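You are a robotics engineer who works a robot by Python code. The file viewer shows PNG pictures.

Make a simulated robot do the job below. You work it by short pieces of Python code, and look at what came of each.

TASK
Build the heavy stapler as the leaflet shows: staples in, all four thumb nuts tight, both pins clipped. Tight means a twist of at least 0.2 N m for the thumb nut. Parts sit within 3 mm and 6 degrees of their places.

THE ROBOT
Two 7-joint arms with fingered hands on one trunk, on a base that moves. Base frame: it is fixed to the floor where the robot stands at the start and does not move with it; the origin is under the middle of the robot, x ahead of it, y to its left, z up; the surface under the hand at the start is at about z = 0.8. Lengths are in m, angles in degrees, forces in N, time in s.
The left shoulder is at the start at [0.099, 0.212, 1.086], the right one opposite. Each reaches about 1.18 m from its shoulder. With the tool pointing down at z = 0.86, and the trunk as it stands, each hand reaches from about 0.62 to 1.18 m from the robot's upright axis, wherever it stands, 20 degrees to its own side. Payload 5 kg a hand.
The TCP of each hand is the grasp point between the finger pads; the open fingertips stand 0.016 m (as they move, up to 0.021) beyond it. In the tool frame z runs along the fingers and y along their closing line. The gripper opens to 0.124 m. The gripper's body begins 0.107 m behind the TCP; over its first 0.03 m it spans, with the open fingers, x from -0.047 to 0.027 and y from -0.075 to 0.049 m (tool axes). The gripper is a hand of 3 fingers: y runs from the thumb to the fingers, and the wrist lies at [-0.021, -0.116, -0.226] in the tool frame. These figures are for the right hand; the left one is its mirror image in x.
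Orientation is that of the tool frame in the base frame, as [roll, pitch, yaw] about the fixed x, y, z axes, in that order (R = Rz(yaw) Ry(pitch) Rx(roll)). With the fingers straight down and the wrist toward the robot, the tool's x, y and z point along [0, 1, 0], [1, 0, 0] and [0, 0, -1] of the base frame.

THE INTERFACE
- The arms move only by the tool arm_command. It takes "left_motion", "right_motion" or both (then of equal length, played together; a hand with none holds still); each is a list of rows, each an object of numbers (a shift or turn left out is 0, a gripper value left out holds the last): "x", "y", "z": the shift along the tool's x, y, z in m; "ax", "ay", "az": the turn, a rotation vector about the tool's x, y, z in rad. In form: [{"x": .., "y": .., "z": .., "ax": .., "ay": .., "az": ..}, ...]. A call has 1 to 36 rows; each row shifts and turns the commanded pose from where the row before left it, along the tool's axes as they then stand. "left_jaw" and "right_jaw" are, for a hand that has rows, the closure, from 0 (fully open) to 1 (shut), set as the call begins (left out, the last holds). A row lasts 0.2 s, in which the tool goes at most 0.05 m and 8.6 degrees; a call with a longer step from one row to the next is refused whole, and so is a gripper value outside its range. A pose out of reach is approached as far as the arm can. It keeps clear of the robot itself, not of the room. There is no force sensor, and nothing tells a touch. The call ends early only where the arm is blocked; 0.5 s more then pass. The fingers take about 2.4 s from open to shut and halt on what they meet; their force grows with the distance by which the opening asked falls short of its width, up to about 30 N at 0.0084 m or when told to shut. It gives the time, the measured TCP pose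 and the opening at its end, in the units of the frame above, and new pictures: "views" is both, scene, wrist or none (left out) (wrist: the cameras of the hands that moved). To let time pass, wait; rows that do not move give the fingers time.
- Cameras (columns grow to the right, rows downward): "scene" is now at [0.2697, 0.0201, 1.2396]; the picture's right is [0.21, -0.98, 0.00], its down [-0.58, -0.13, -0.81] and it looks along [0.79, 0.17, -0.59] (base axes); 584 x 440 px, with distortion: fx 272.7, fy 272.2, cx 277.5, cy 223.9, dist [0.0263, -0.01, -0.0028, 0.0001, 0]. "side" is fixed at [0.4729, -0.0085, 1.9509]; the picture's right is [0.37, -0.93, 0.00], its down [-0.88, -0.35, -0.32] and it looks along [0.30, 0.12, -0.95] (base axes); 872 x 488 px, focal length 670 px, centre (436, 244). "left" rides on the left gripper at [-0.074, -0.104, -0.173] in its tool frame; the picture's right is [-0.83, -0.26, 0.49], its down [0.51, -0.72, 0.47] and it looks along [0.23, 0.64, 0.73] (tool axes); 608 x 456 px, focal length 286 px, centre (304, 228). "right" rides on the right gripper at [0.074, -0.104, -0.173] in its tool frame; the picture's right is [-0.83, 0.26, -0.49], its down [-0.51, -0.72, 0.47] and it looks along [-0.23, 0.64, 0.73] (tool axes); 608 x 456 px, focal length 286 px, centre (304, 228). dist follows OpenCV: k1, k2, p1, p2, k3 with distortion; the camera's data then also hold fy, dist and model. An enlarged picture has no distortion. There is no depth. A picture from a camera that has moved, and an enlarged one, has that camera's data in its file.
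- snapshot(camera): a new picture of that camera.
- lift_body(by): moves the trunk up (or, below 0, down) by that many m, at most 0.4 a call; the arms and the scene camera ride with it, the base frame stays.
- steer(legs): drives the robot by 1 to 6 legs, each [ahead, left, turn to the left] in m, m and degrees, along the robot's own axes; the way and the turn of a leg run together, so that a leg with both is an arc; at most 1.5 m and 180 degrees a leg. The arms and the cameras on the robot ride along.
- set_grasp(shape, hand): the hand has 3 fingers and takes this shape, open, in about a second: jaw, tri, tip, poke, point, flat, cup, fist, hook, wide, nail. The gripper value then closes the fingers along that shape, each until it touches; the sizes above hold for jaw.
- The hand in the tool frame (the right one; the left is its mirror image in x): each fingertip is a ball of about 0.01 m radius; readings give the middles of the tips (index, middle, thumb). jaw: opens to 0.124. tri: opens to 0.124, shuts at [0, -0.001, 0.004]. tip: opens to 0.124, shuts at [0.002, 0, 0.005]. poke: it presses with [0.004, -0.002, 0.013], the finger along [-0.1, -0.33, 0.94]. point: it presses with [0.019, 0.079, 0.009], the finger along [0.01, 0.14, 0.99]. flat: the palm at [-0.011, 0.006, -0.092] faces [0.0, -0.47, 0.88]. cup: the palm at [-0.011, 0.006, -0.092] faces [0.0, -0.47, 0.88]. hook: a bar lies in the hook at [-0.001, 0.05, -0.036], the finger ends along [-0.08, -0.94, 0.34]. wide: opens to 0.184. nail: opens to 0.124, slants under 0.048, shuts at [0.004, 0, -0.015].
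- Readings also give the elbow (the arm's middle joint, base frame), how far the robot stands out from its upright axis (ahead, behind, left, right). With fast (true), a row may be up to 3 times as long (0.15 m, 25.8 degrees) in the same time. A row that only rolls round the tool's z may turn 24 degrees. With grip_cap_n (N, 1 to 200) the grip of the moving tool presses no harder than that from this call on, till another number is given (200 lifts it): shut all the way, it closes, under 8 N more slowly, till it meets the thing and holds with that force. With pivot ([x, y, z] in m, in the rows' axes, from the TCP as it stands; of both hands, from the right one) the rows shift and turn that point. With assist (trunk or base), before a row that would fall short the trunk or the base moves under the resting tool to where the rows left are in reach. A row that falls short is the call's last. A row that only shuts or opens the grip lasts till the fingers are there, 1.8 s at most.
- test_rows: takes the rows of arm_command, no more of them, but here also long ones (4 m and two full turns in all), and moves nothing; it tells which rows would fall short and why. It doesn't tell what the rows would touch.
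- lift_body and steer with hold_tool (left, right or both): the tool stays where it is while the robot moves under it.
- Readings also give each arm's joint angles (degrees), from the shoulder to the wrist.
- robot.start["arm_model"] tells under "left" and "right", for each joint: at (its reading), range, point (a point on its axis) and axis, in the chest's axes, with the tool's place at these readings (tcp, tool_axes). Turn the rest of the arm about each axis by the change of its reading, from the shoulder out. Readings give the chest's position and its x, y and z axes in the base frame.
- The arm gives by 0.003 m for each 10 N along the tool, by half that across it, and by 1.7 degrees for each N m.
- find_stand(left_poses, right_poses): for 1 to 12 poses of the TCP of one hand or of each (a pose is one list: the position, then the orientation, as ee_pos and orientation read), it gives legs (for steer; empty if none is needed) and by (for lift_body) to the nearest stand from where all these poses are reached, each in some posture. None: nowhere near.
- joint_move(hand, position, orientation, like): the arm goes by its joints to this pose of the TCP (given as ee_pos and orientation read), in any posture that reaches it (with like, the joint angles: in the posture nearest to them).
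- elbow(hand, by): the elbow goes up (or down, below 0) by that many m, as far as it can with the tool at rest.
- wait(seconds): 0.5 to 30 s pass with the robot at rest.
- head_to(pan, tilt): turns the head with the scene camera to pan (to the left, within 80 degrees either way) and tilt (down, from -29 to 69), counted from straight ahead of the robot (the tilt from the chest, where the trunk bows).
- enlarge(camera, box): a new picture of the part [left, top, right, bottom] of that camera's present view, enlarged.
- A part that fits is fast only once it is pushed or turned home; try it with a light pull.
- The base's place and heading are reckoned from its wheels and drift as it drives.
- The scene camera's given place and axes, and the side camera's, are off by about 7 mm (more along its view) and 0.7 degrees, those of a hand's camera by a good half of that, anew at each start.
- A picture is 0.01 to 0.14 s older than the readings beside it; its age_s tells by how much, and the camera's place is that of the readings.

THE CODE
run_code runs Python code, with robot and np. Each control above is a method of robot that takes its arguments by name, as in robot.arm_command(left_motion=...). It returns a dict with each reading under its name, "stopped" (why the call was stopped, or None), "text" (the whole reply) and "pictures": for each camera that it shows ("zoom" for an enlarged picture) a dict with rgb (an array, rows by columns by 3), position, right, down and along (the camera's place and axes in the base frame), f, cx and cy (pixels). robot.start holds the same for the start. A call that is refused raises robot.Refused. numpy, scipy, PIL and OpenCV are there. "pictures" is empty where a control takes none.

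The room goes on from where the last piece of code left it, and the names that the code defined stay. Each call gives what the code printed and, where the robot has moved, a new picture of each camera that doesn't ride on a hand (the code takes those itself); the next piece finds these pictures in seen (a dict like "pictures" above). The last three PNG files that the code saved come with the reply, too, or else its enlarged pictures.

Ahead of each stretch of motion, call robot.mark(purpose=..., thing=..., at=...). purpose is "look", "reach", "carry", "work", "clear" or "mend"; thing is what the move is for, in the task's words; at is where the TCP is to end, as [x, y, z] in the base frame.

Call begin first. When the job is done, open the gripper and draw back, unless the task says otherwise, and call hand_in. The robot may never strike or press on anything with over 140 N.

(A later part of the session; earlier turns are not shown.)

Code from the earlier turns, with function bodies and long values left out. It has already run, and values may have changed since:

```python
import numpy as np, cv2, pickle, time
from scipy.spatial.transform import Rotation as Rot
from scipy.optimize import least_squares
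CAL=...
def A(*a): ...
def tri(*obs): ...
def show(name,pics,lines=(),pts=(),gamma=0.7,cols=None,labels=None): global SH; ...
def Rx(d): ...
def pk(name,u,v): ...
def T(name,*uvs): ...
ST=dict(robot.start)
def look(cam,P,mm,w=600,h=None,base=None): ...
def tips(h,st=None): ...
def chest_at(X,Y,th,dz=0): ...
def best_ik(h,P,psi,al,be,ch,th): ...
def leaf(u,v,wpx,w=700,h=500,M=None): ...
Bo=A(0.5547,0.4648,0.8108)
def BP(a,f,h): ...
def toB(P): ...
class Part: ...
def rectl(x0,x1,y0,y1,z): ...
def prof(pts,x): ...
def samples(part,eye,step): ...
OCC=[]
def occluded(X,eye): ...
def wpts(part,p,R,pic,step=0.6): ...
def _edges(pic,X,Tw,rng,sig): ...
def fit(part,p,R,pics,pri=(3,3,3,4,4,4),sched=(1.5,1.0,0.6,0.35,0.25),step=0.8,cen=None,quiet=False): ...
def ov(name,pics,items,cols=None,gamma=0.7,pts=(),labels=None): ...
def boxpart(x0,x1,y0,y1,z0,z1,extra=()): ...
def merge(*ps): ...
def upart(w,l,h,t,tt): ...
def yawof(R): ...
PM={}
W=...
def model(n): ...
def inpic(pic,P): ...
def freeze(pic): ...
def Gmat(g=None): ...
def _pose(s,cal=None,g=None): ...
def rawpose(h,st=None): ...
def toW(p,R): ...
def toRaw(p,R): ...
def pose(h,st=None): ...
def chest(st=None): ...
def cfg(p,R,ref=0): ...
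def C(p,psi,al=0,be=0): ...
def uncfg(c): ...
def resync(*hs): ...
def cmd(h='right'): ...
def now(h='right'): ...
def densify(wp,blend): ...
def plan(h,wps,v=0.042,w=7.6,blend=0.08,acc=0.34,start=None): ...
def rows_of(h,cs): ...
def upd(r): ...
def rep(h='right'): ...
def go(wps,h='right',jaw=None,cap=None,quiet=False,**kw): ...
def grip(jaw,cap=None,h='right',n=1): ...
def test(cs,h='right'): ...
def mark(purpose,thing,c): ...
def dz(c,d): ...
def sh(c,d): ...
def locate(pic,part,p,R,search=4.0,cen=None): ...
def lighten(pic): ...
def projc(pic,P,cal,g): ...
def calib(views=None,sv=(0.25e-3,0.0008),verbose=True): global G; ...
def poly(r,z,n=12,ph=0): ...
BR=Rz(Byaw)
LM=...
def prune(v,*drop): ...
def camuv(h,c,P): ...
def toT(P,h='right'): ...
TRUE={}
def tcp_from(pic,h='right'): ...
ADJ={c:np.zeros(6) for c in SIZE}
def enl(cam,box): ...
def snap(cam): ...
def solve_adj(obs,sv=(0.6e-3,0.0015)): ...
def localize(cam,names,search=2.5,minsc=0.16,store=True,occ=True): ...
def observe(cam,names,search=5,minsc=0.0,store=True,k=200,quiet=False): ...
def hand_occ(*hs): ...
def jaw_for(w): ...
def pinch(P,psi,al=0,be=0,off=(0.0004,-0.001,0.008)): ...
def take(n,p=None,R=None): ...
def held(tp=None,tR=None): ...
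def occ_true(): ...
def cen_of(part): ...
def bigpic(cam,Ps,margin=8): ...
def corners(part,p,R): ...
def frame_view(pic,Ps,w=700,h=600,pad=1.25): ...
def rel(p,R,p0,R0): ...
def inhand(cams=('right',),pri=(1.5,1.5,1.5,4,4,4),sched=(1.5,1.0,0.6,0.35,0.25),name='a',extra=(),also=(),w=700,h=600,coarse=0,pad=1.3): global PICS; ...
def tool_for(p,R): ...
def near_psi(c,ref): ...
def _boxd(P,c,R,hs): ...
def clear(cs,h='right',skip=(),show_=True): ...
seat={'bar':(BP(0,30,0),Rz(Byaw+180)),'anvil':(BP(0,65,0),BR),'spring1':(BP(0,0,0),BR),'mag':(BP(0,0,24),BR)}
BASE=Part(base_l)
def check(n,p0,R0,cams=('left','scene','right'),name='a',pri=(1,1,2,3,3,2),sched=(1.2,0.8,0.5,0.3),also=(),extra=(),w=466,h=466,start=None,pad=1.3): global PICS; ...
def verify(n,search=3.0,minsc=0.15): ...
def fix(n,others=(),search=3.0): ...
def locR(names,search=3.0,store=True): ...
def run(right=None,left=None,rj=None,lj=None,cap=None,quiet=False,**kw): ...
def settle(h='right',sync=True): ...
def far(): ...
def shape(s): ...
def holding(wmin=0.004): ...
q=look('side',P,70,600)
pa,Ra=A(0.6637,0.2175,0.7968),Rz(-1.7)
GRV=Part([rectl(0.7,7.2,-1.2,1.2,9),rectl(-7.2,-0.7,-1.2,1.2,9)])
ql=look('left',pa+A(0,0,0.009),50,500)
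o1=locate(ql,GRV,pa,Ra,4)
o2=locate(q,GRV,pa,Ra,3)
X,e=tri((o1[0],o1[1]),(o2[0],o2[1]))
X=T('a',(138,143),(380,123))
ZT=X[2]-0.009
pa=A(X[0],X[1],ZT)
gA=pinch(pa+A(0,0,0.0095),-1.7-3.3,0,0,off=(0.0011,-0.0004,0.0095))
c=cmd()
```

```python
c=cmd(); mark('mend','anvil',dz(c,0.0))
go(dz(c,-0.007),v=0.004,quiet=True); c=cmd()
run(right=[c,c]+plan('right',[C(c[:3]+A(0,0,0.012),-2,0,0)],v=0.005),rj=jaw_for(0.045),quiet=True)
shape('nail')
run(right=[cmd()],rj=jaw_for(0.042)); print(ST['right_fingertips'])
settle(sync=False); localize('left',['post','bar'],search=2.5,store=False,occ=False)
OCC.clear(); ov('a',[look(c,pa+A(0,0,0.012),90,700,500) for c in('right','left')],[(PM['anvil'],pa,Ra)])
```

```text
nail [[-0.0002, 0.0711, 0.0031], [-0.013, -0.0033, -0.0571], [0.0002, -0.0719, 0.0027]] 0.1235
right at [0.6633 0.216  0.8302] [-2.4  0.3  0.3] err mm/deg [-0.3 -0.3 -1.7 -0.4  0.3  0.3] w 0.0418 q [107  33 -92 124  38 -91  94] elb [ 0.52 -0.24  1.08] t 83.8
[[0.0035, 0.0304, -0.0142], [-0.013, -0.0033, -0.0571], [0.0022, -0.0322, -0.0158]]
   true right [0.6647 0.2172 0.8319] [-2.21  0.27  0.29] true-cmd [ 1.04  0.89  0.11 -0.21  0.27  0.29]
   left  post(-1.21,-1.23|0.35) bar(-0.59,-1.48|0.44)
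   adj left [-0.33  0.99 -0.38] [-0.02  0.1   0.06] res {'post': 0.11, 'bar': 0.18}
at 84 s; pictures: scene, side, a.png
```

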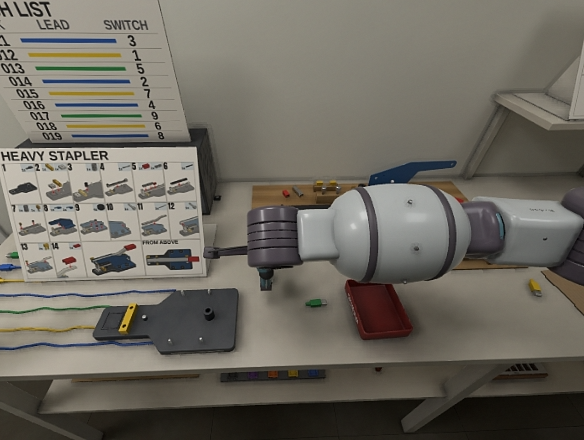

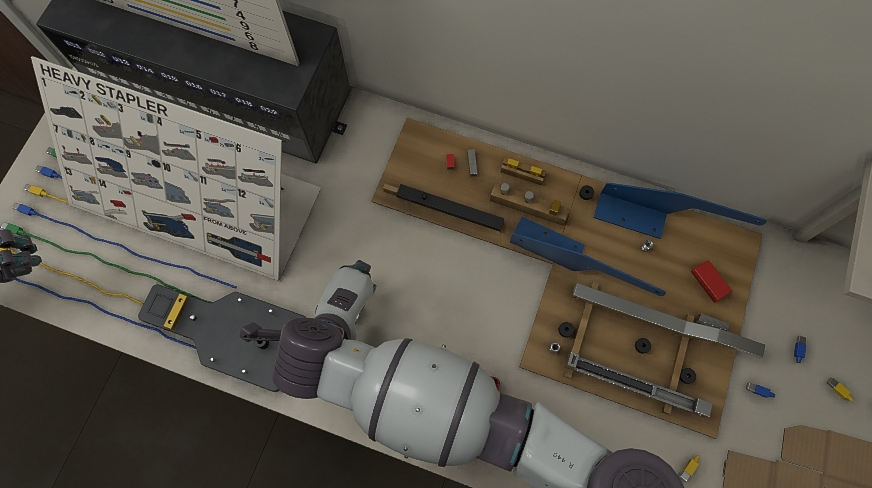

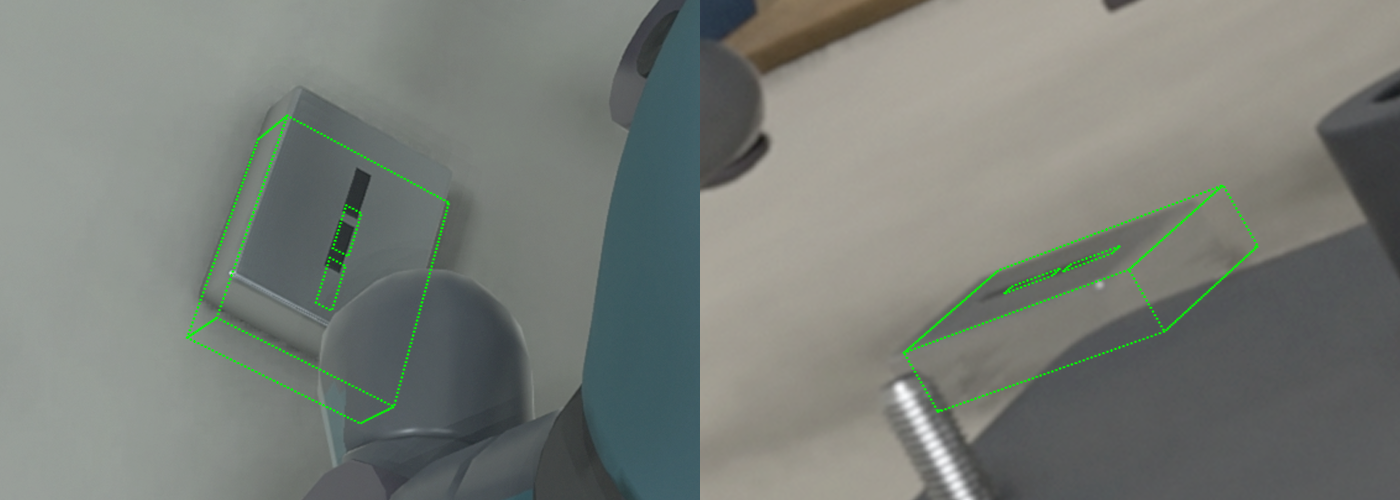

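```python
def refind(n,search=8,cams=('right',),pri=(2,2,0.05,0.01,0.01,5),name=None):
    occ_true(); part=model(n); p,R=W[n]; c,size=cen_of(part); size=size*1.25+2*search+6
    qs=[look(cm,p+R@c*1e-3,size,int(size/0.125)) for cm in cams]; o=locate(qs[0],part,p,R,search); P=o[0].atz(o[1],o[3][2]); p=p+(P-o[3]); print('   refind',np.round(o[4],2),round(o[2],2))
    W[n]=fit(part,p,R,qs,pri=pri,sched=(1.0,0.6,0.35),cen=c); print('   ',n,W[n][0],round(yawof(W[n][1]),2))
    if name: ov(name,qs,[(part,*W[n])])
refind('anvil'); pa,Ra=W['anvil']; settle()
gA=pinch(pa,yawof(Ra)-1.2,-1.0,0,off=(0.0028,-0.0009,-0.0035)); print(gA)
mark('mend','anvil',gA)
go([dz(gA,0.015),dz(gA,0.0)],v=[0.012,0.005],blend=0.005); fix('anvil'); settle(sync=False); print(ST['right_fingertips'])
OCC.clear(); ov('a',[look(c,pa+A(0,0,0.008),80,700,500) for c in('right','left')],[(PM['anvil'],pa,Ra)])
```

```text
refind [ 1.25 -4.95] 0.21
  fit d(mm,deg) [-0.27  0.04 -0.    0.    0.   -1.1 ] n 221 inl 0.50 sd [0.11 0.06 0.05 0.01 0.01 0.4 ]
    anvil [0.669  0.2176 0.7946] -2.8
   true right [0.6647 0.2172 0.8319] [-2.21  0.27  0.29] true-cmd [ 1.04  0.89  0.11 -0.21  0.27  0.29]
[ 0.6697  0.2148  0.7911 -4.0032 -1.      0.    ]
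right at [0.6705 0.2134 0.7923] [-3.9 -1.   0.3] err mm/deg [ 0.8 -1.4  1.2  0.1  0.   0.3] w 0.0427 q [105  33 -94 121  36 -89  95] elb [ 0.52 -0.24  1.06] t 85.3
    anvil (array([1.29, 1.81]), 0.29) 
   adj right [-0.97 -1.32  0.27] [ 0.1  -0.07  0.01] res {'anvil': 0.07}
   true right [0.6705 0.2143 0.7933] [-3.74 -0.98  0.26] true-cmd [ 0.83 -0.46  2.18  0.27  0.02  0.26]
[[0.0038, 0.0308, -0.0142], [-0.013, -0.0033, -0.0571], [0.0022, -0.0322, -0.0158]]
at 85 s; pictures: scene, side, a.png
```

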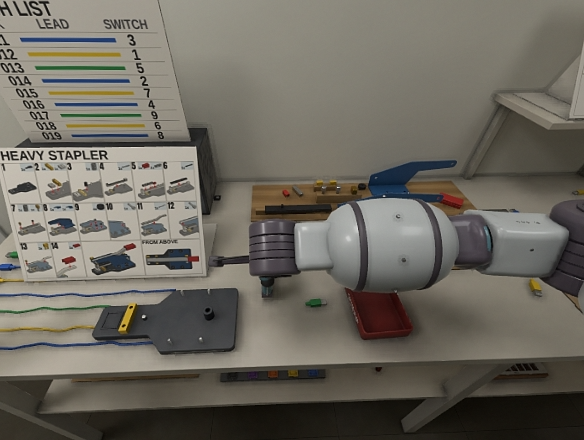

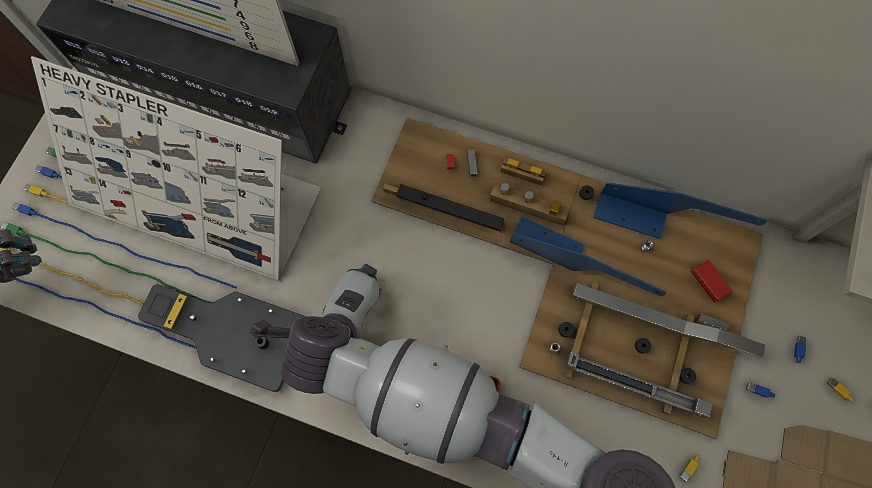

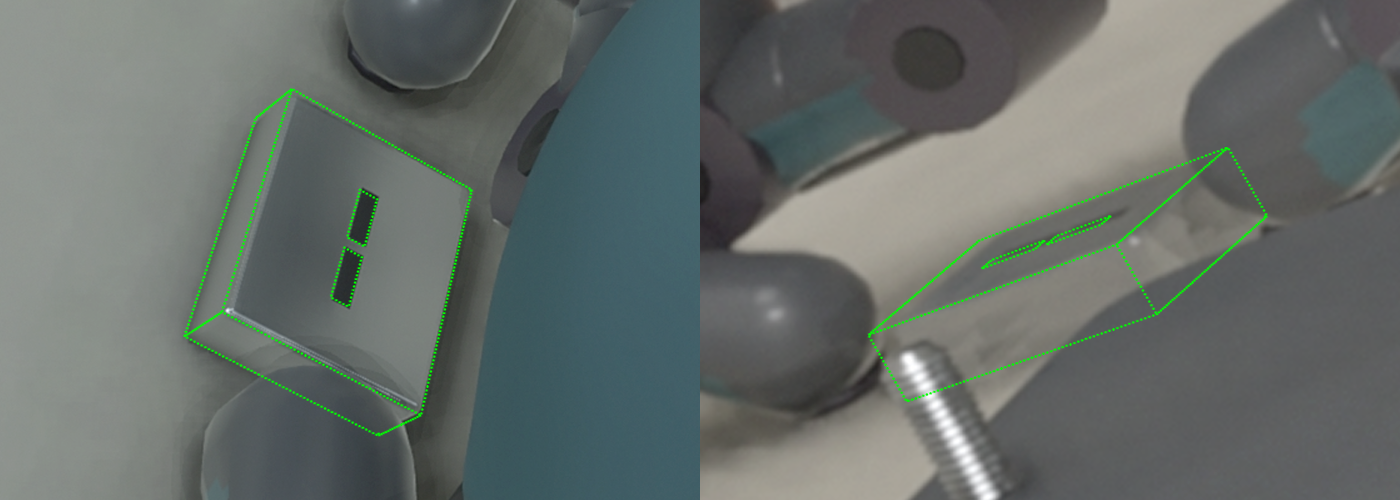

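```python
go(dz(cmd(),-0.001),v=0.003,quiet=True); print(ST['right_fingertips'])
fix('anvil'); settle(sync=False); take('anvil')
grip(1.0,cap=5)
OCC.clear(); pics=[look(c,pa+A(0,0,0.008),80,700,500) for c in('right','left')]
mark('carry','anvil',dz(cmd(),0.015)); go(dz(cmd(),0.015),v=0.008); print(ST['right_fingertips'])
settle(sync=False)
show('a',pics+[look(c,pa+A(0,0,0.018),80,700,500) for c in('right','left')],cols=2)
```

```text
[[0.0038, 0.0308, -0.0142], [-0.013, -0.0033, -0.0571], [0.0022, -0.0322, -0.0158]]
    anvil (array([1.28, 1.73]), 0.28) 
   adj right [-0.96 -1.27  0.27] [ 0.1  -0.07  0.01] res {'anvil': 0.07}
   true right [0.6706 0.2143 0.7931] [-3.75 -0.92  0.29] true-cmd [ 0.96 -0.43  2.94  0.25  0.08  0.29]
right at [0.6695 0.2126 0.7915] [-3.8 -1.2  0.3] err mm/deg [-0.2 -2.2  1.4  0.2 -0.2  0.3] w 0.0273 q [105  33 -94 121  36 -89  95] elb [ 0.52 -0.24  1.06] t 86.9
   tips [[4.6, 21.1, -14.8], [-12.5, -3.9, -59.9], [3.4, -26.2, -16.8]]
right at [0.6686 0.2134 0.8052] [-3.8 -1.1  0.2] err mm/deg [-1.1 -1.3  0.1  0.2 -0.1  0.2] w 0.0239 q [105  33 -92 122  37 -90  95] elb [ 0.52 -0.24  1.06] t 87.9
[[0.0047, 0.0213, -0.0145], [-0.0123, -0.0039, -0.0672], [0.003, -0.0251, -0.0157]]
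   true right [0.6681 0.2141 0.8064] [-3.74 -1.1   0.1 ] true-cmd [-1.57 -0.73  1.23  0.27 -0.1   0.1 ]
at 88 s; pictures: scene, side, a.png
```

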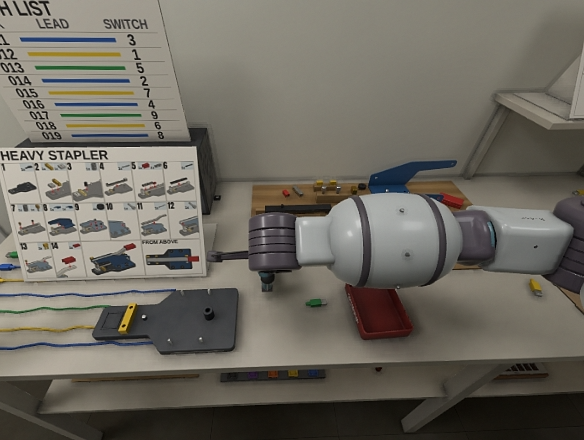

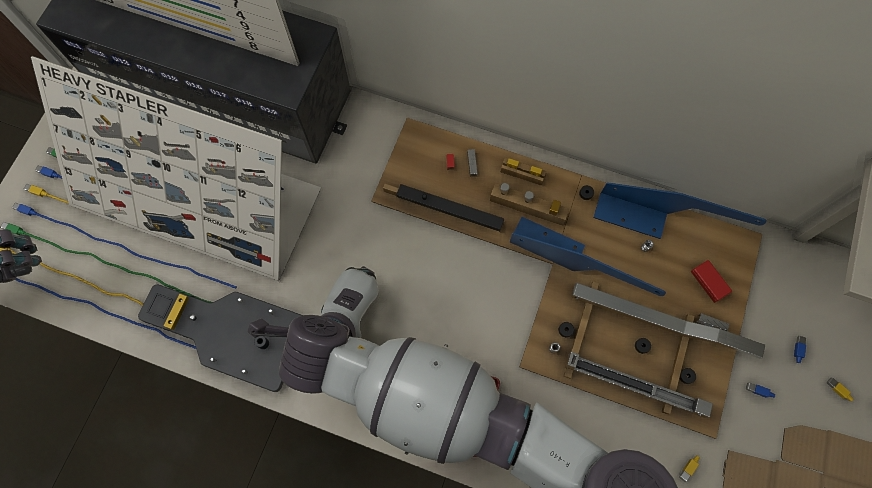

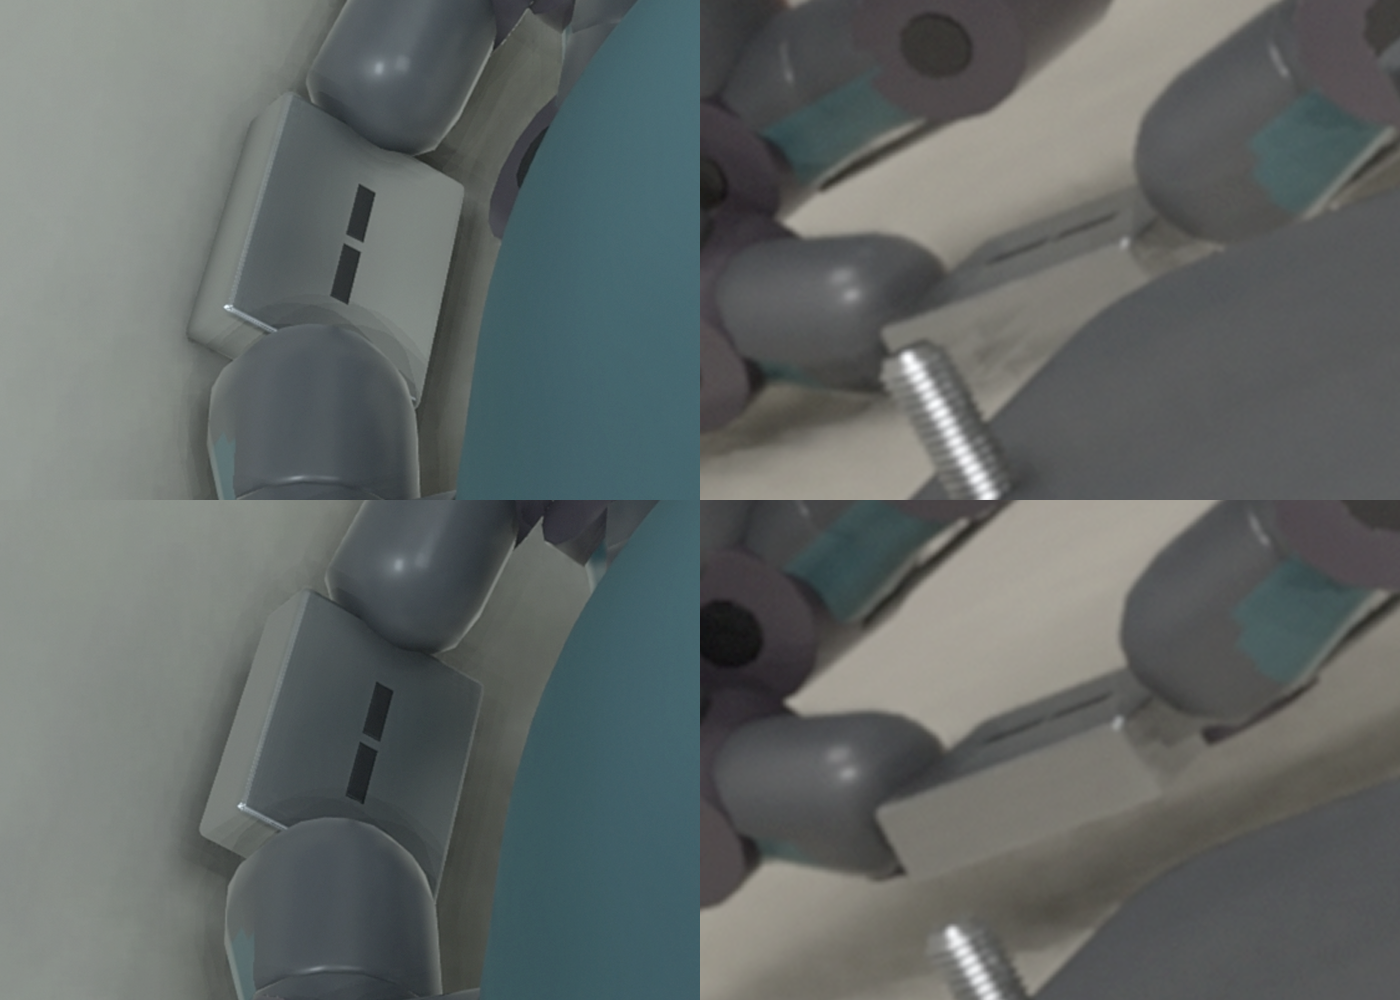

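```python
def occ_true():
    OCC.clear(); p,R=TRUE['right']; nail=ST['right_shape']=='nail' and ST['right_fingertips'][0][2]<-0.008
    for i,t in enumerate(np.array(ST['right_fingertips'])):
        sg=-1 if i==2 else 1
        if t[2]<-0.04: OCC.append((p+R@t,0.015)); continue
        if nail:
            for dy,dz_,r_ in ((-0.004,0.001,0.0102),(0.006,-0.001,0.0105),(0.021,-0.005,0.016),(0.026,-0.025,0.015)): OCC.append((p+R@(t+A(0,sg*dy,dz_)),r_))
            for s,r_ in ((0.055,0.018),(0.07,0.022),(0.085,0.024),(0.1,0.024)): OCC.append((p+R@A(0,sg*0.05,-s),r_))
            continue
        for s,r_ in ((-0.005,0.0102),(0.006,0.0108),(0.02,0.0160),(0.035,0.0145),(0.05,0.018),(0.068,0.022),(0.085,0.024),(0.1,0.024)):
            q=t+A(0,0,-s); q[1]+=(sg*0.05-t[1])*min(1,max(s,0)/0.07); OCC.append((p+R@q,r_))
p,R=inhand(cams=('right',),pri=(1,1,1,3,3,3),name='b',w=500,h=400)
tg=near_psi(tool_for(*seat['anvil']),0); print(tg); hov=dz(tg,0.012); far(); c0=cmd()
cs=plan('right',[C(A(0.64,0.24,0.865),0),C(A(0.575,0.32,0.87),0),sh(dz(hov,0.04),A(0.0,-0.025,0)),hov],v=[0.02,0.03,0.03,0.012],blend=[0.04,0.06,0.03],acc=0.2); b=clear(cs)
assert min(v[0] for k,v in b.items() if k!='table')>0.025
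mark('carry','anvil',tg)
run(right=cs); holding(0.015)
LM['nose']=(Part([rectl(-18.5,18.5,-16.5,16.5,2),rectl(-15.5,15.5,-13.5,13.5,2)]),BP(0,65,0),BR)
localize('left',['post','bar'],search=2.5,store=False,occ=False)
settle(sync=False); occ_true()
ov('a',[look('right',BP(0,65,8),90,700,600),look('left',BP(0,65,8),70,700,600)],[(PM['anvil'],*held()),(BASE,Bo,BR),LM['bar']])
```

```text
fit d(mm,deg) [ 0.74  1.37 -0.45  4.88  1.46 -0.67] n 171 inl 0.70 sd [0.58 0.38 0.59 0.64 0.97 0.51]
   in tool [ 3.72 -0.83 -1.36] in base [ 104.03 -250.83   -3.06    4.69    1.69   -5.47]
[ 0.5534  0.526   0.8097  1.7259  0.8399 -4.4938]
   clear {'leaflet': (0.072, 'hand6', 19), 'table': (0.035, 'hand6', 0)} q [ 106   -9  -95  102   40 -106  104] ikerr 0.0
right at [0.5532 0.5256 0.8244] [ 1.4  0.7 -4.1] err mm/deg [-0.1 -0.4  2.7 -0.3 -0.1  0.4] w 0.0225 q [ 108   -9  -96  102   42 -105  105] elb [0.57 0.1  1.07] t 92.3
   left  post(-1.22,-1.23|0.42) x-bar(0.97,2.05|0.07)
   adj left [ 0.34  0.46 -0.13] [-0.07  0.07  0.06] res {'post': 0.02}
   true right [0.5522 0.5269 0.8241] [ 1.6   0.63 -4.1 ] true-cmd [-1.11  0.97  2.32 -0.13 -0.21  0.4 ]
at 92 s; pictures: scene, side, b.png, a.png
```

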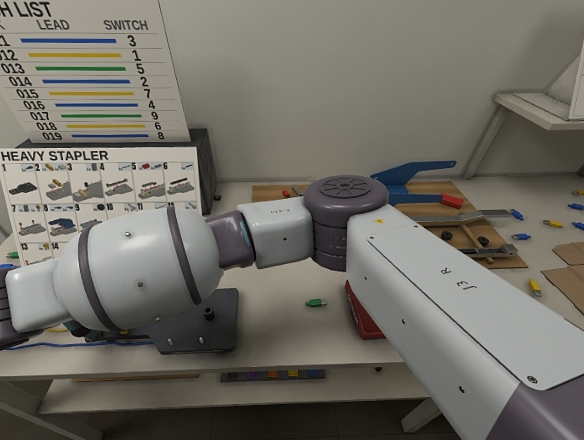

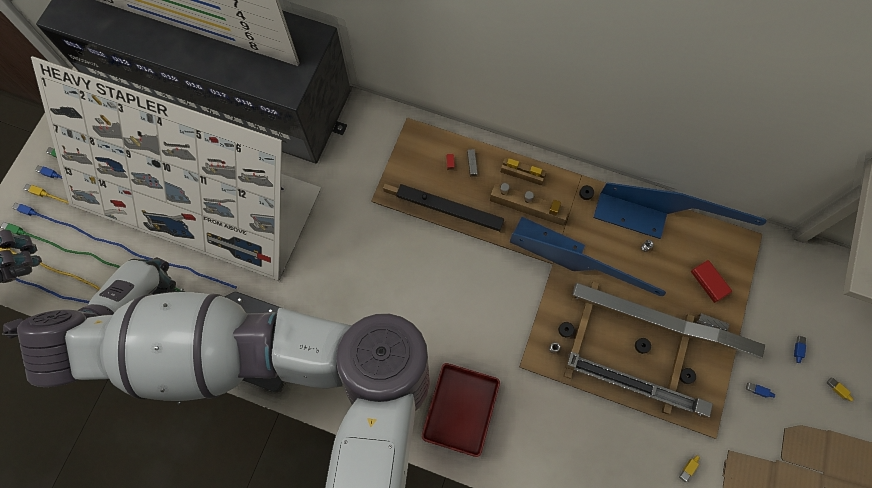

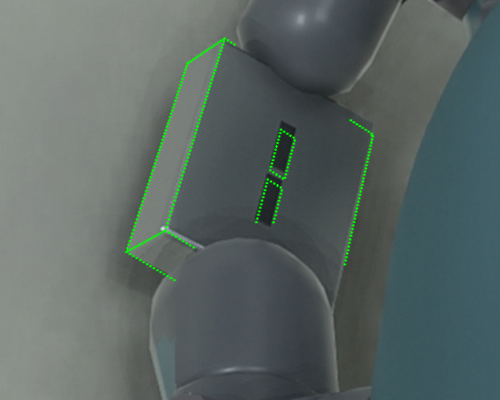

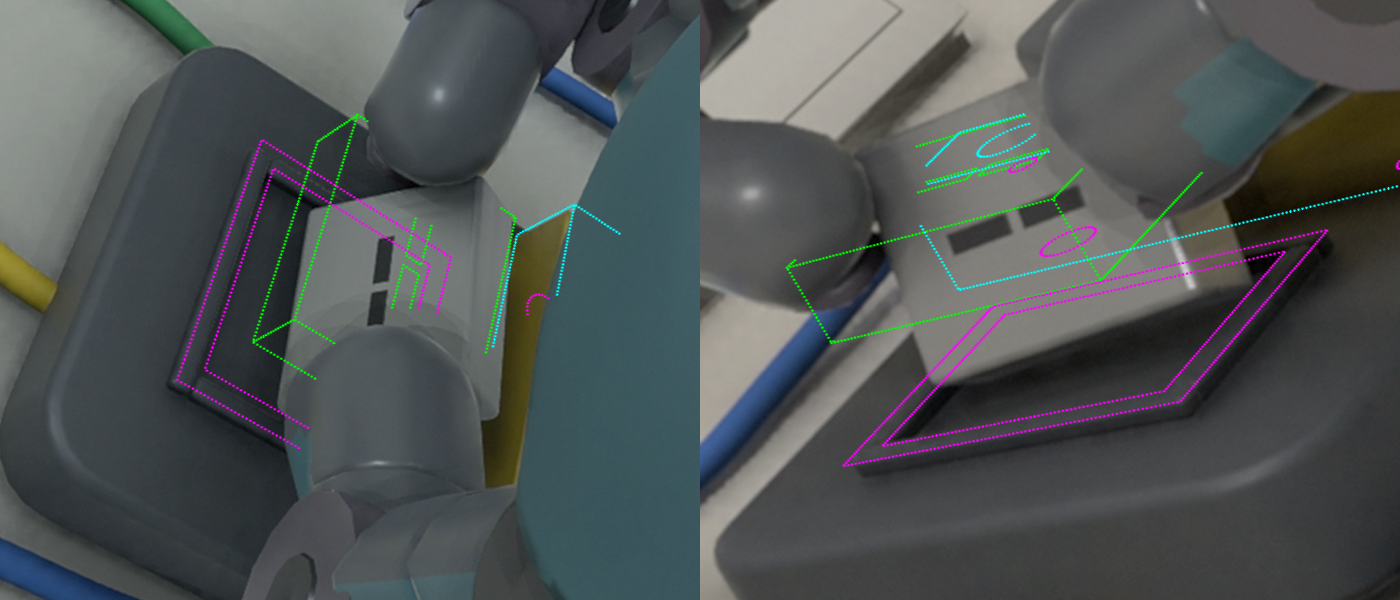

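```python
CAL['left']=CAL['left']+np.r_[A(-0.33,0.97,-0.39)*1e-3,np.radians(A(-0.025,0.10,0.06))]; ADJ['left']=np.zeros(6)
tp,tR=TRUE['right']; ax=tR[:,1]; piv=tp+tR@A(0.0038,-0.002,-0.004)
occ_true(); OCC.append((piv+A(0,0.003,-0.002),0.019))
NOSE=Part([rectl(-18.2,18.2,-16.2,16.2,2)[2:4],rectl(-15.7,15.7,-13.7,13.7,2)[2:4],rectl(-18.2,18.2,-16.2,16.2,2)[1:3],rectl(-18.2,18.2,-16.2,16.2,2)[3:5],rectl(-15.7,15.7,-13.7,13.7,2)[1:3],rectl(-15.7,15.7,-13.7,13.7,2)[3:5]])
ADJ['right']=np.zeros(6)
qr=look('right',BP(0,68,4),60,700,700); ql=look('left',BP(0,65,6),60,700,700)
show('a',[qr,ql],gamma=0.5)
ov('b',[qr,ql],[(NOSE,BP(0,65,0),BR)],gamma=0.5)
```

```text
at 92 s; pictures: a.png, b.png
```

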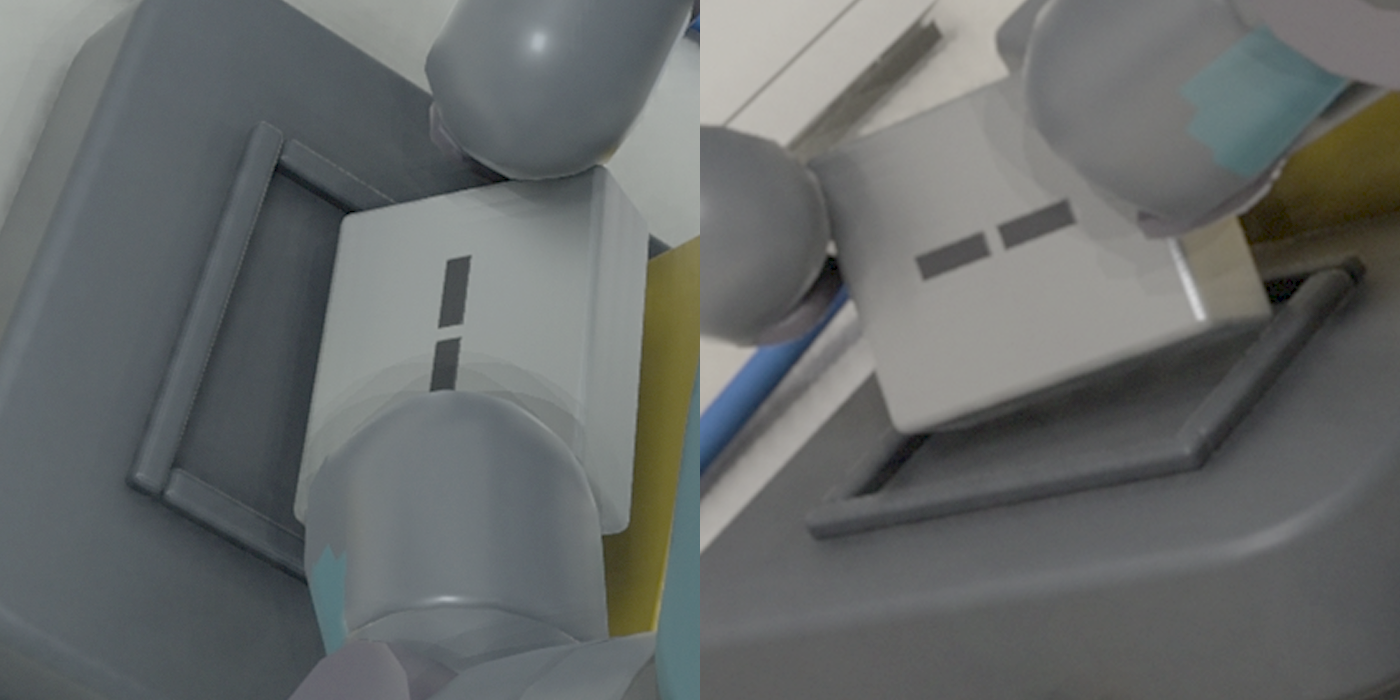

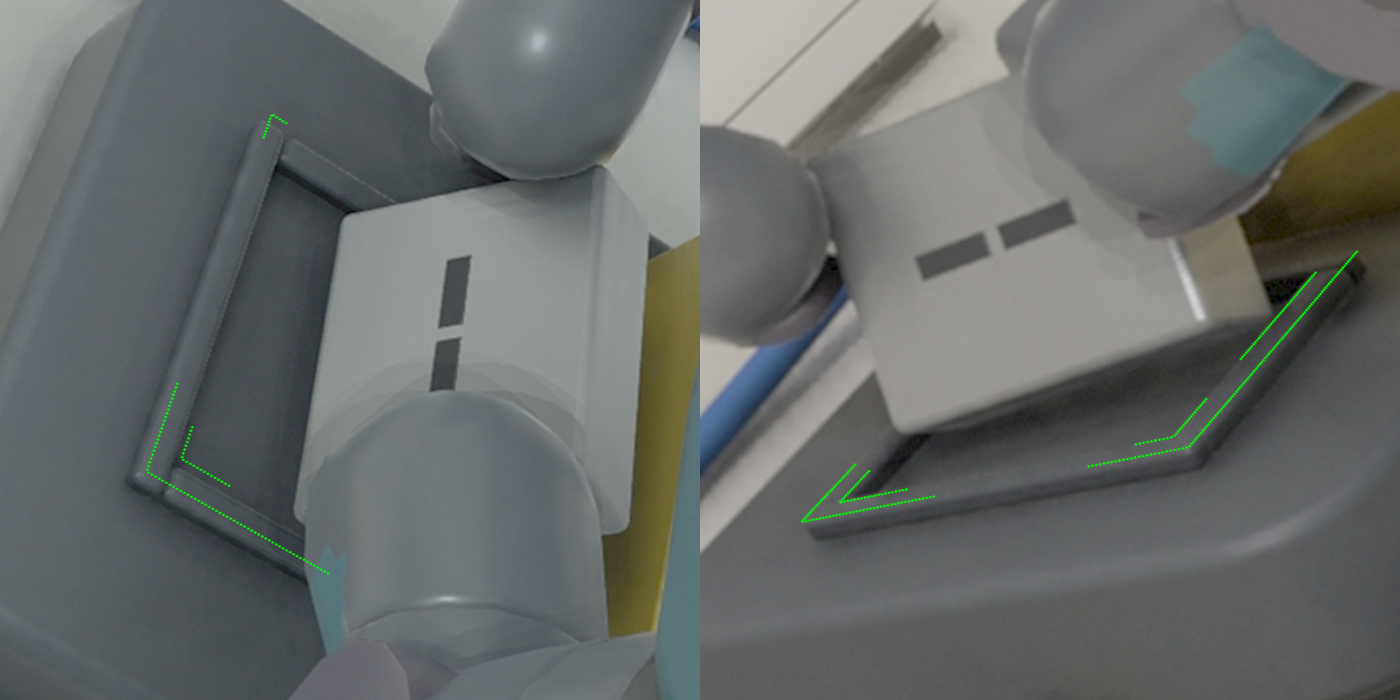

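```python
lib12=r'''
def adj_from(name,*items):
    obs=[('p%d'%i,*pk(name,*uv),P) for i,(uv,P) in enumerate(items)]; pic=obs[0][1]
    x=solve_adj(obs); ADJ[pic.cam]=x; pic.adj=x.copy()
    if pic.cam=='right': TRUE['right']=tcp_from(pic)
def fitpts(p,R,name,*items,pri=(5,5,5,30,30,30)):
    O=[(*pk(name,*uv),A(*P)*1e-3) for uv,P in items]
    def ps(x): return p+x[:3]*1e-3,Rot.from_rotvec(np.radians(x[3:])).as_matrix()@R
    def res(x):
        p2,R2=ps(x); o=[]
        for pic,uv,P in O:
            q,d=projc(pic,p2+R2@P,None,None); o+=list((q-uv)/pic.f*d/0.0002)
        return np.r_[o,x/np.array(pri)]
    s=least_squares(res,np.zeros(6),loss='soft_l1'); print('   res mm',np.round(np.linalg.norm(s.fun[:-6].reshape(-1,2),axis=1)*0.2,2)); return ps(s.x)
'''
open('mylib12.py','w').write(lib12); exec(lib12)
adj_from('a',((262,121),BP(18.2,81.2,1.9)),((133,478),BP(-18.2,81.2,1.9)))
adj_from('a',((806,519),BP(18.2,81.2,1.9)),((1192,452),BP(-18.2,81.2,1.9)),((1360,258),BP(-18.2,48.8,1.9)))
p,R=fitpts(BP(0,62,12),BR@Rx(-45),'a',((459,257),(7.2,0,9)),((451,326),(0.7,0,9)),((448,339),(-0.7,0,9)),((921,268),(7.2,0,9)),((985,242),(0.7,0,9)),((1001,236),(-0.7,0,9)),((1071,211),(-7.2,0,9)),
 ((342,214),(14.7,12.7,8.7)),((601,165),(14.7,-12.7,8.7)),((649,237),(14.7,-12.7,0.3)),((627,531),(-14.7,-12.7,0.3)),((897,434),(14.7,12.7,8.7)),((1205,324),(-14.7,12.7,8.7)),((1271,316),(-14.7,12.7,0.3)))
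take('anvil',p,R); print(rel(p,R,Bo,BR)); print(np.round(toB(corners(PM['anvil'],p,R)),1))
tp,tR=TRUE['right']; tr=np.array(ST['right_fingertips'])@tR.T+tp; print('tips in base',np.round(toB(tr),1),'tips in anvil',np.round((tr-p)@R*1e3,1))
OCC.clear(); ov('b',[qr,ql],[(PM['anvil'],p,R),(NOSE,BP(0,65,0),BR)],gamma=0.5)
```

```text
adj right [ 0.74 -0.36  0.06] [ 0.04  0.04 -0.03] res {'p0': 0.1, 'p1': 0.13}
   adj left [-0.28 -0.16 -0.3 ] [ 0.02 -0.02 -0.03] res {'p0': 0.69, 'p1': 0.03, 'p2': 0.18}
   res mm [0.27 0.07 0.1  0.15 0.23 0.08 0.17 0.12 0.56 1.3  0.44 0.14 0.03 0.56]
[ -1.    57.59  13.34 -61.59   2.7    6.85]
[[-14.3  50.4  26.2]
 [-14.5  58.3  30.4]
 [-17.5  62.6   3.4]
 [-17.6  70.5   7.7]
 [ 15.4  52.6  23.3]
 [ 15.3  60.5  27.5]
 [ 12.3  64.8   0.5]
 [ 12.1  72.7   4.8]]
tips in base [[ 19.8  67.   28.2]
 [ -3.1  53.4  83.6]
 [-23.6  64.2  29.2]] tips in anvil [[ 19.9 -11.1  14.9]
 [ -9.2 -63.1  29.8]
 [-23.4  -8.1  13.8]]
at 92 s; pictures: b.png
```

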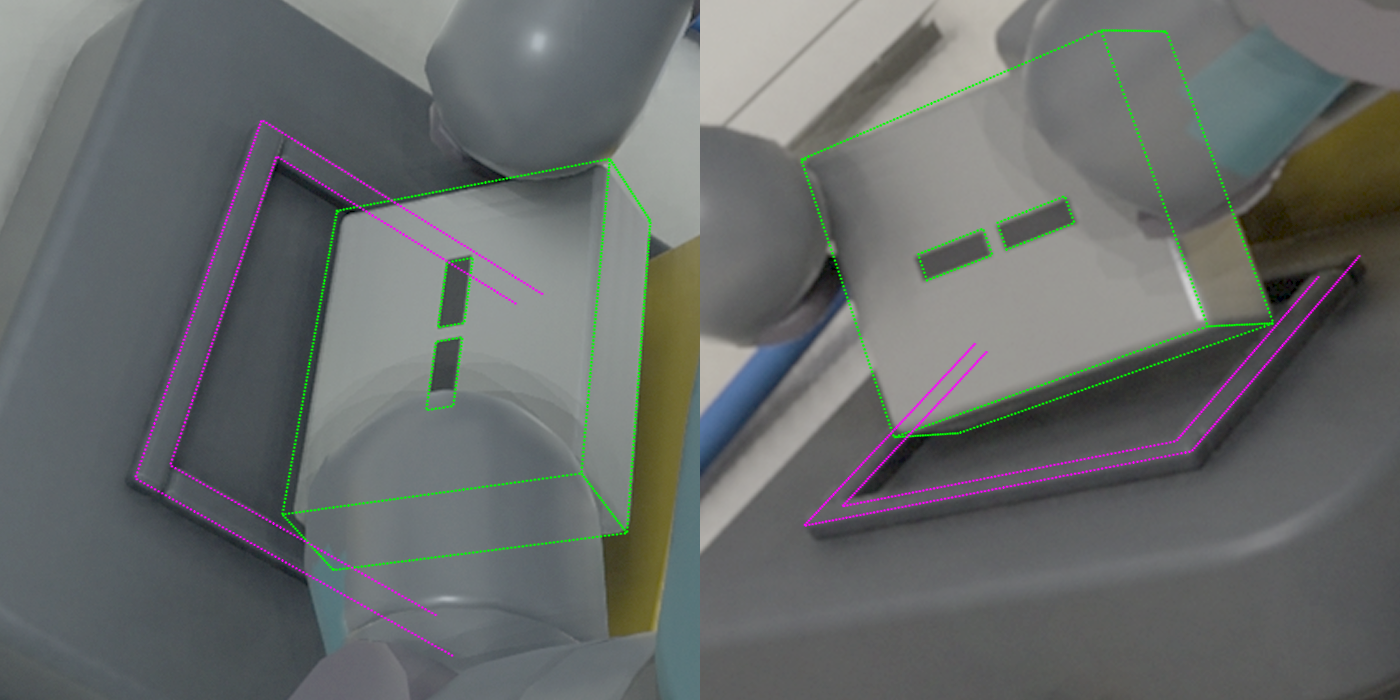

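```python
settle()
def anv(theta,fe,he):
    R=BR@Rx(-theta); return BP(0,fe,he)-R@A(0,0.013,0),R
t1=tool_for(*anv(62,74.0,0.9)); print(t1,cmd())
c0=cmd()
go([dz((c0+t1)/2,0.0012),t1],v=0.004,w=2.5); holding(0.01); print(ST['right_fingertips'])
settle(sync=False); OCC.clear()
qr=look('right',BP(0,68,4),60,700,700); ql=look('left',BP(0,65,6),60,700,700)
ov('a',[qr,ql],[(PM['anvil'],*held()),(NOSE,BP(0,65,0),BR)],gamma=0.5)
```

```text
true right [0.5529 0.5265 0.8247] [ 1.63  0.67 -4.14] true-cmd [-0.45  0.52  2.99 -0.1  -0.17  0.36]
[ 0.5538  0.5367  0.8239 -2.6372  6.2413 -4.2227] [ 0.5529  0.5265  0.8247  1.6263  0.6717 -4.1372]
right at [0.5541 0.5361 0.8221] [-2.6  6.2 -4.3] err mm/deg [ 0.3 -0.6 -1.8  0.1 -0.1 -0.1] w 0.0224 q [ 105  -12  -96  101   35 -111  107] elb [0.56 0.12 1.05] t 93.5
[[0.005, 0.0208, -0.0134], [-0.0133, -0.0026, -0.0689], [0.0012, -0.0238, -0.0157]]
   true right [0.5516 0.5368 0.8227] [-2.52  6.18 -4.37] true-cmd [-2.18  0.03 -1.19  0.11 -0.06 -0.15]
at 93 s; pictures: scene, side, a.png
```

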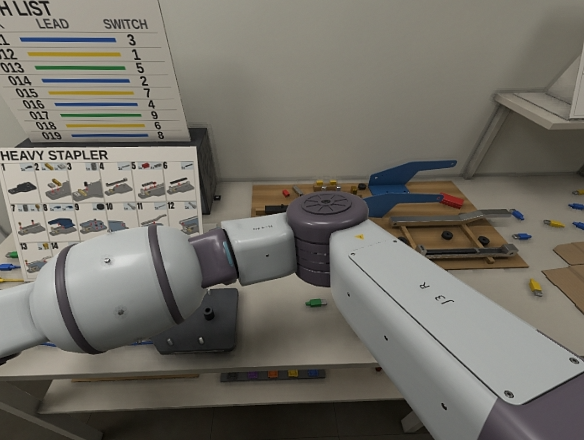

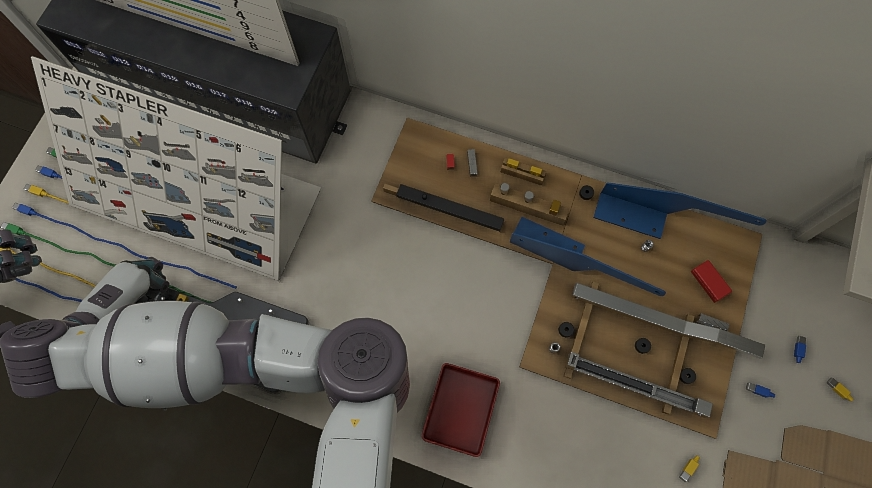

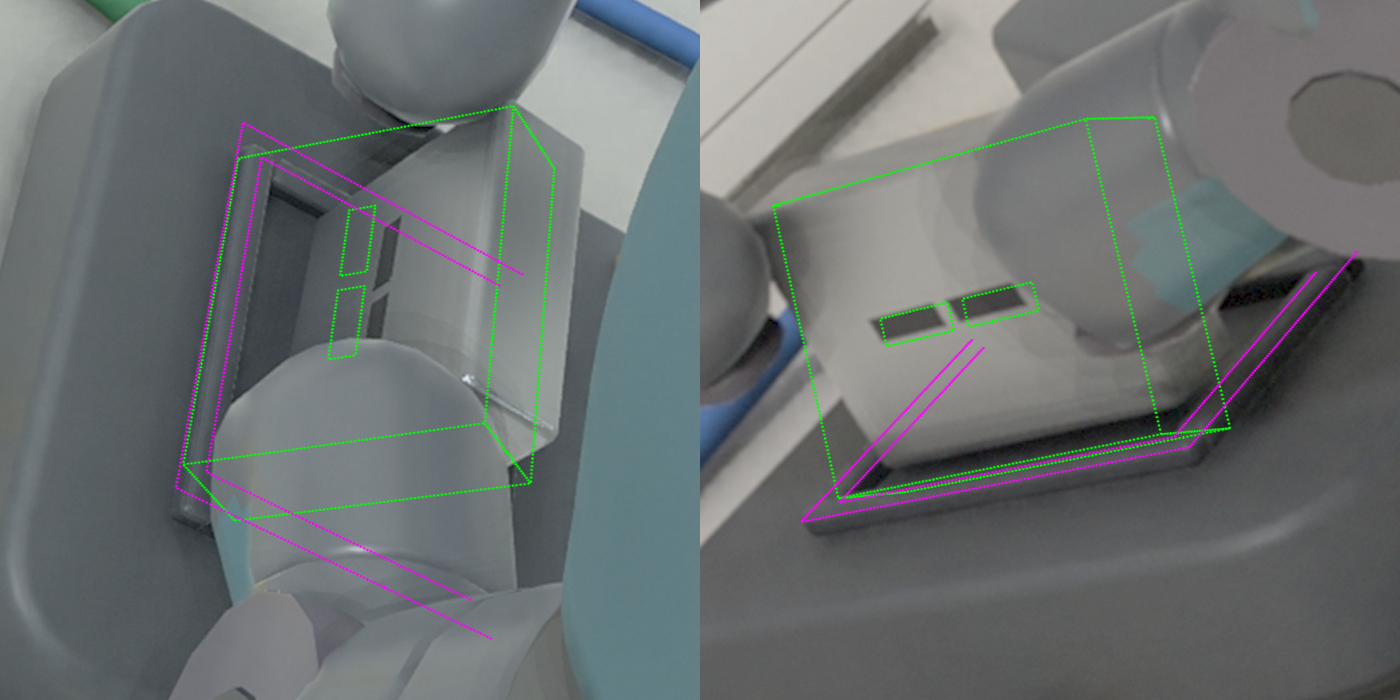

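```python
adj_from('a',((242,146),BP(18.2,81.2,1.9)),((176,516),BP(-18.2,81.2,1.9)))
p,R=fitpts(BP(0,66,13),BR@Rx(-80),'a',((392,222),(7.2,0,9)),((380,285),(0.7,0,9)),((379,298),(-0.7,0,9)),((876,329),(7.2,0,9)),((939,313),(0.7,0,9)),((957,307),(-0.7,0,9)),((1020,294),(-7.2,0,9)),
 ((318,220),(14.7,12.7,8.7)),((511,104),(14.7,-12.7,8.7)),((585,151),(14.7,-12.7,0.3)),((554,433),(-14.7,-12.7,0.3)),((466,378),(-14.7,-12.7,8.7)),((884,467),(14.7,12.7,8.7)))
take('anvil',p,R); print(rel(p,R,Bo,BR)); print(np.round(toB(corners(PM['anvil'],p,R)),1))
tp,tR=TRUE['right']; tr=np.array(ST['right_fingertips'])@tR.T+tp; print('tips in base',np.round(toB(tr),1),'tips in anvil',np.round((tr-p)@R*1e3,1)); print(cfg(tp,tR))
OCC.clear(); ov('b',[qr,ql],[(PM['anvil'],p,R),(NOSE,BP(0,65,0),BR)],gamma=0.5)
```

```text
adj right [-0.04 -1.53  0.45] [0.12 0.01 0.02] res {'p0': 0.05, 'p1': 0.1}
   res mm [0.37 0.29 0.16 0.17 0.07 0.49 0.4  0.14 0.61 0.2  0.62 0.15 0.1 ]
[  0.15  63.99  14.28 -86.34   6.15  -2.2 ]
[[-14.2  64.5  27.9]
 [-13.4  73.5  28.5]
 [-15.3  66.2   2. ]
 [-14.5  75.1   2.6]
 [ 15.6  61.8  26.5]
 [ 16.5  70.7  27.1]
 [ 14.5  63.4   0.6]
 [ 15.4  72.4   1.1]]
tips in base [[ 20.9  77.3  27.7]
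 [ -9.6  65.6  81.6]
 [-23.9  77.2  25.4]] tips in anvil [[ 18.8 -13.4  16. ]
 [-13.  -66.6   4.7]
 [-25.6  -9.3  11.5]]
[ 0.5534  0.5376  0.8233 -2.4734  6.2808 -4.3438]
at 93 s; pictures: b.png
```

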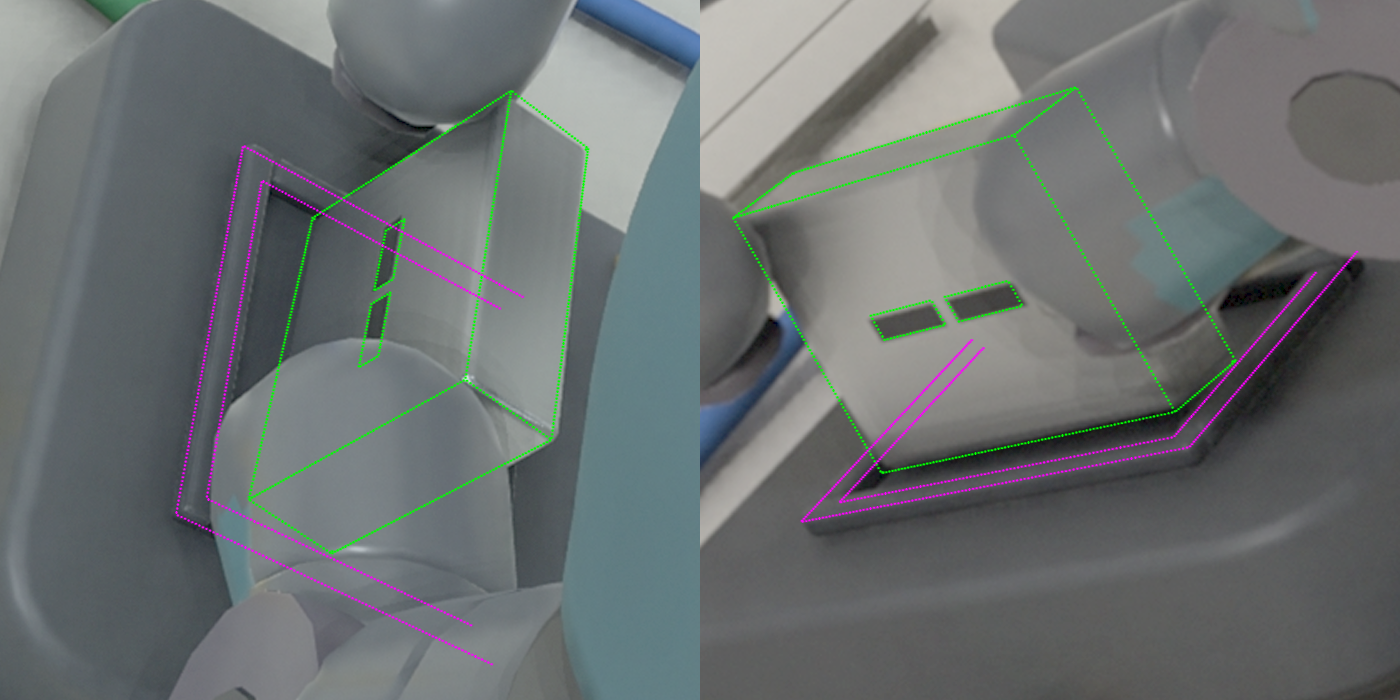

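```python
c0=cmd(); mark('mend','anvil',sh(c0,BR@A(0,-0.016,-0.001)))
cs=[sh(c0,BR@A(0,f,h)*1e-3) for f,h in [(-1,0.2),(-3.5,0.8),(-6.5,1.2),(-9.5,1.2),(-12.5,0.6),(-15,-0.4),(-16.5,-1.2)]]
for i,c in enumerate(cs): c[4]-=2.0*(i+1)/7; c[3]+=1.5*(i+1)/7
run(right=cs); print(ST['right_fingertips'])
settle(sync=False); OCC.clear()
qr=look('right',BP(0,62,4),64,700,700); ql=look('left',BP(0,60,6),64,700,700)
ov('a',[qr,ql],[(NOSE,BP(0,65,0),BR)],gamma=0.5)
```

```text
right at [0.5539 0.5201 0.8217] [-0.8  4.4 -4.1] err mm/deg [-0.5 -0.1 -1.   0.3  0.1  0.2] w 0.0184 q [ 105   -9  -96  103   36 -109  106] elb [0.56 0.1  1.04] t 95.4
[[0.0047, 0.015, -0.015], [-0.0129, -0.0042, -0.0666], [0.0026, -0.0229, -0.0153]]
   true right [0.5533 0.5194 0.8227] [-0.81  4.27 -4.35] true-cmd [-1.09 -0.87  0.    0.33  0.03 -0.13]
at 98 s; pictures: scene, side, a.png
```

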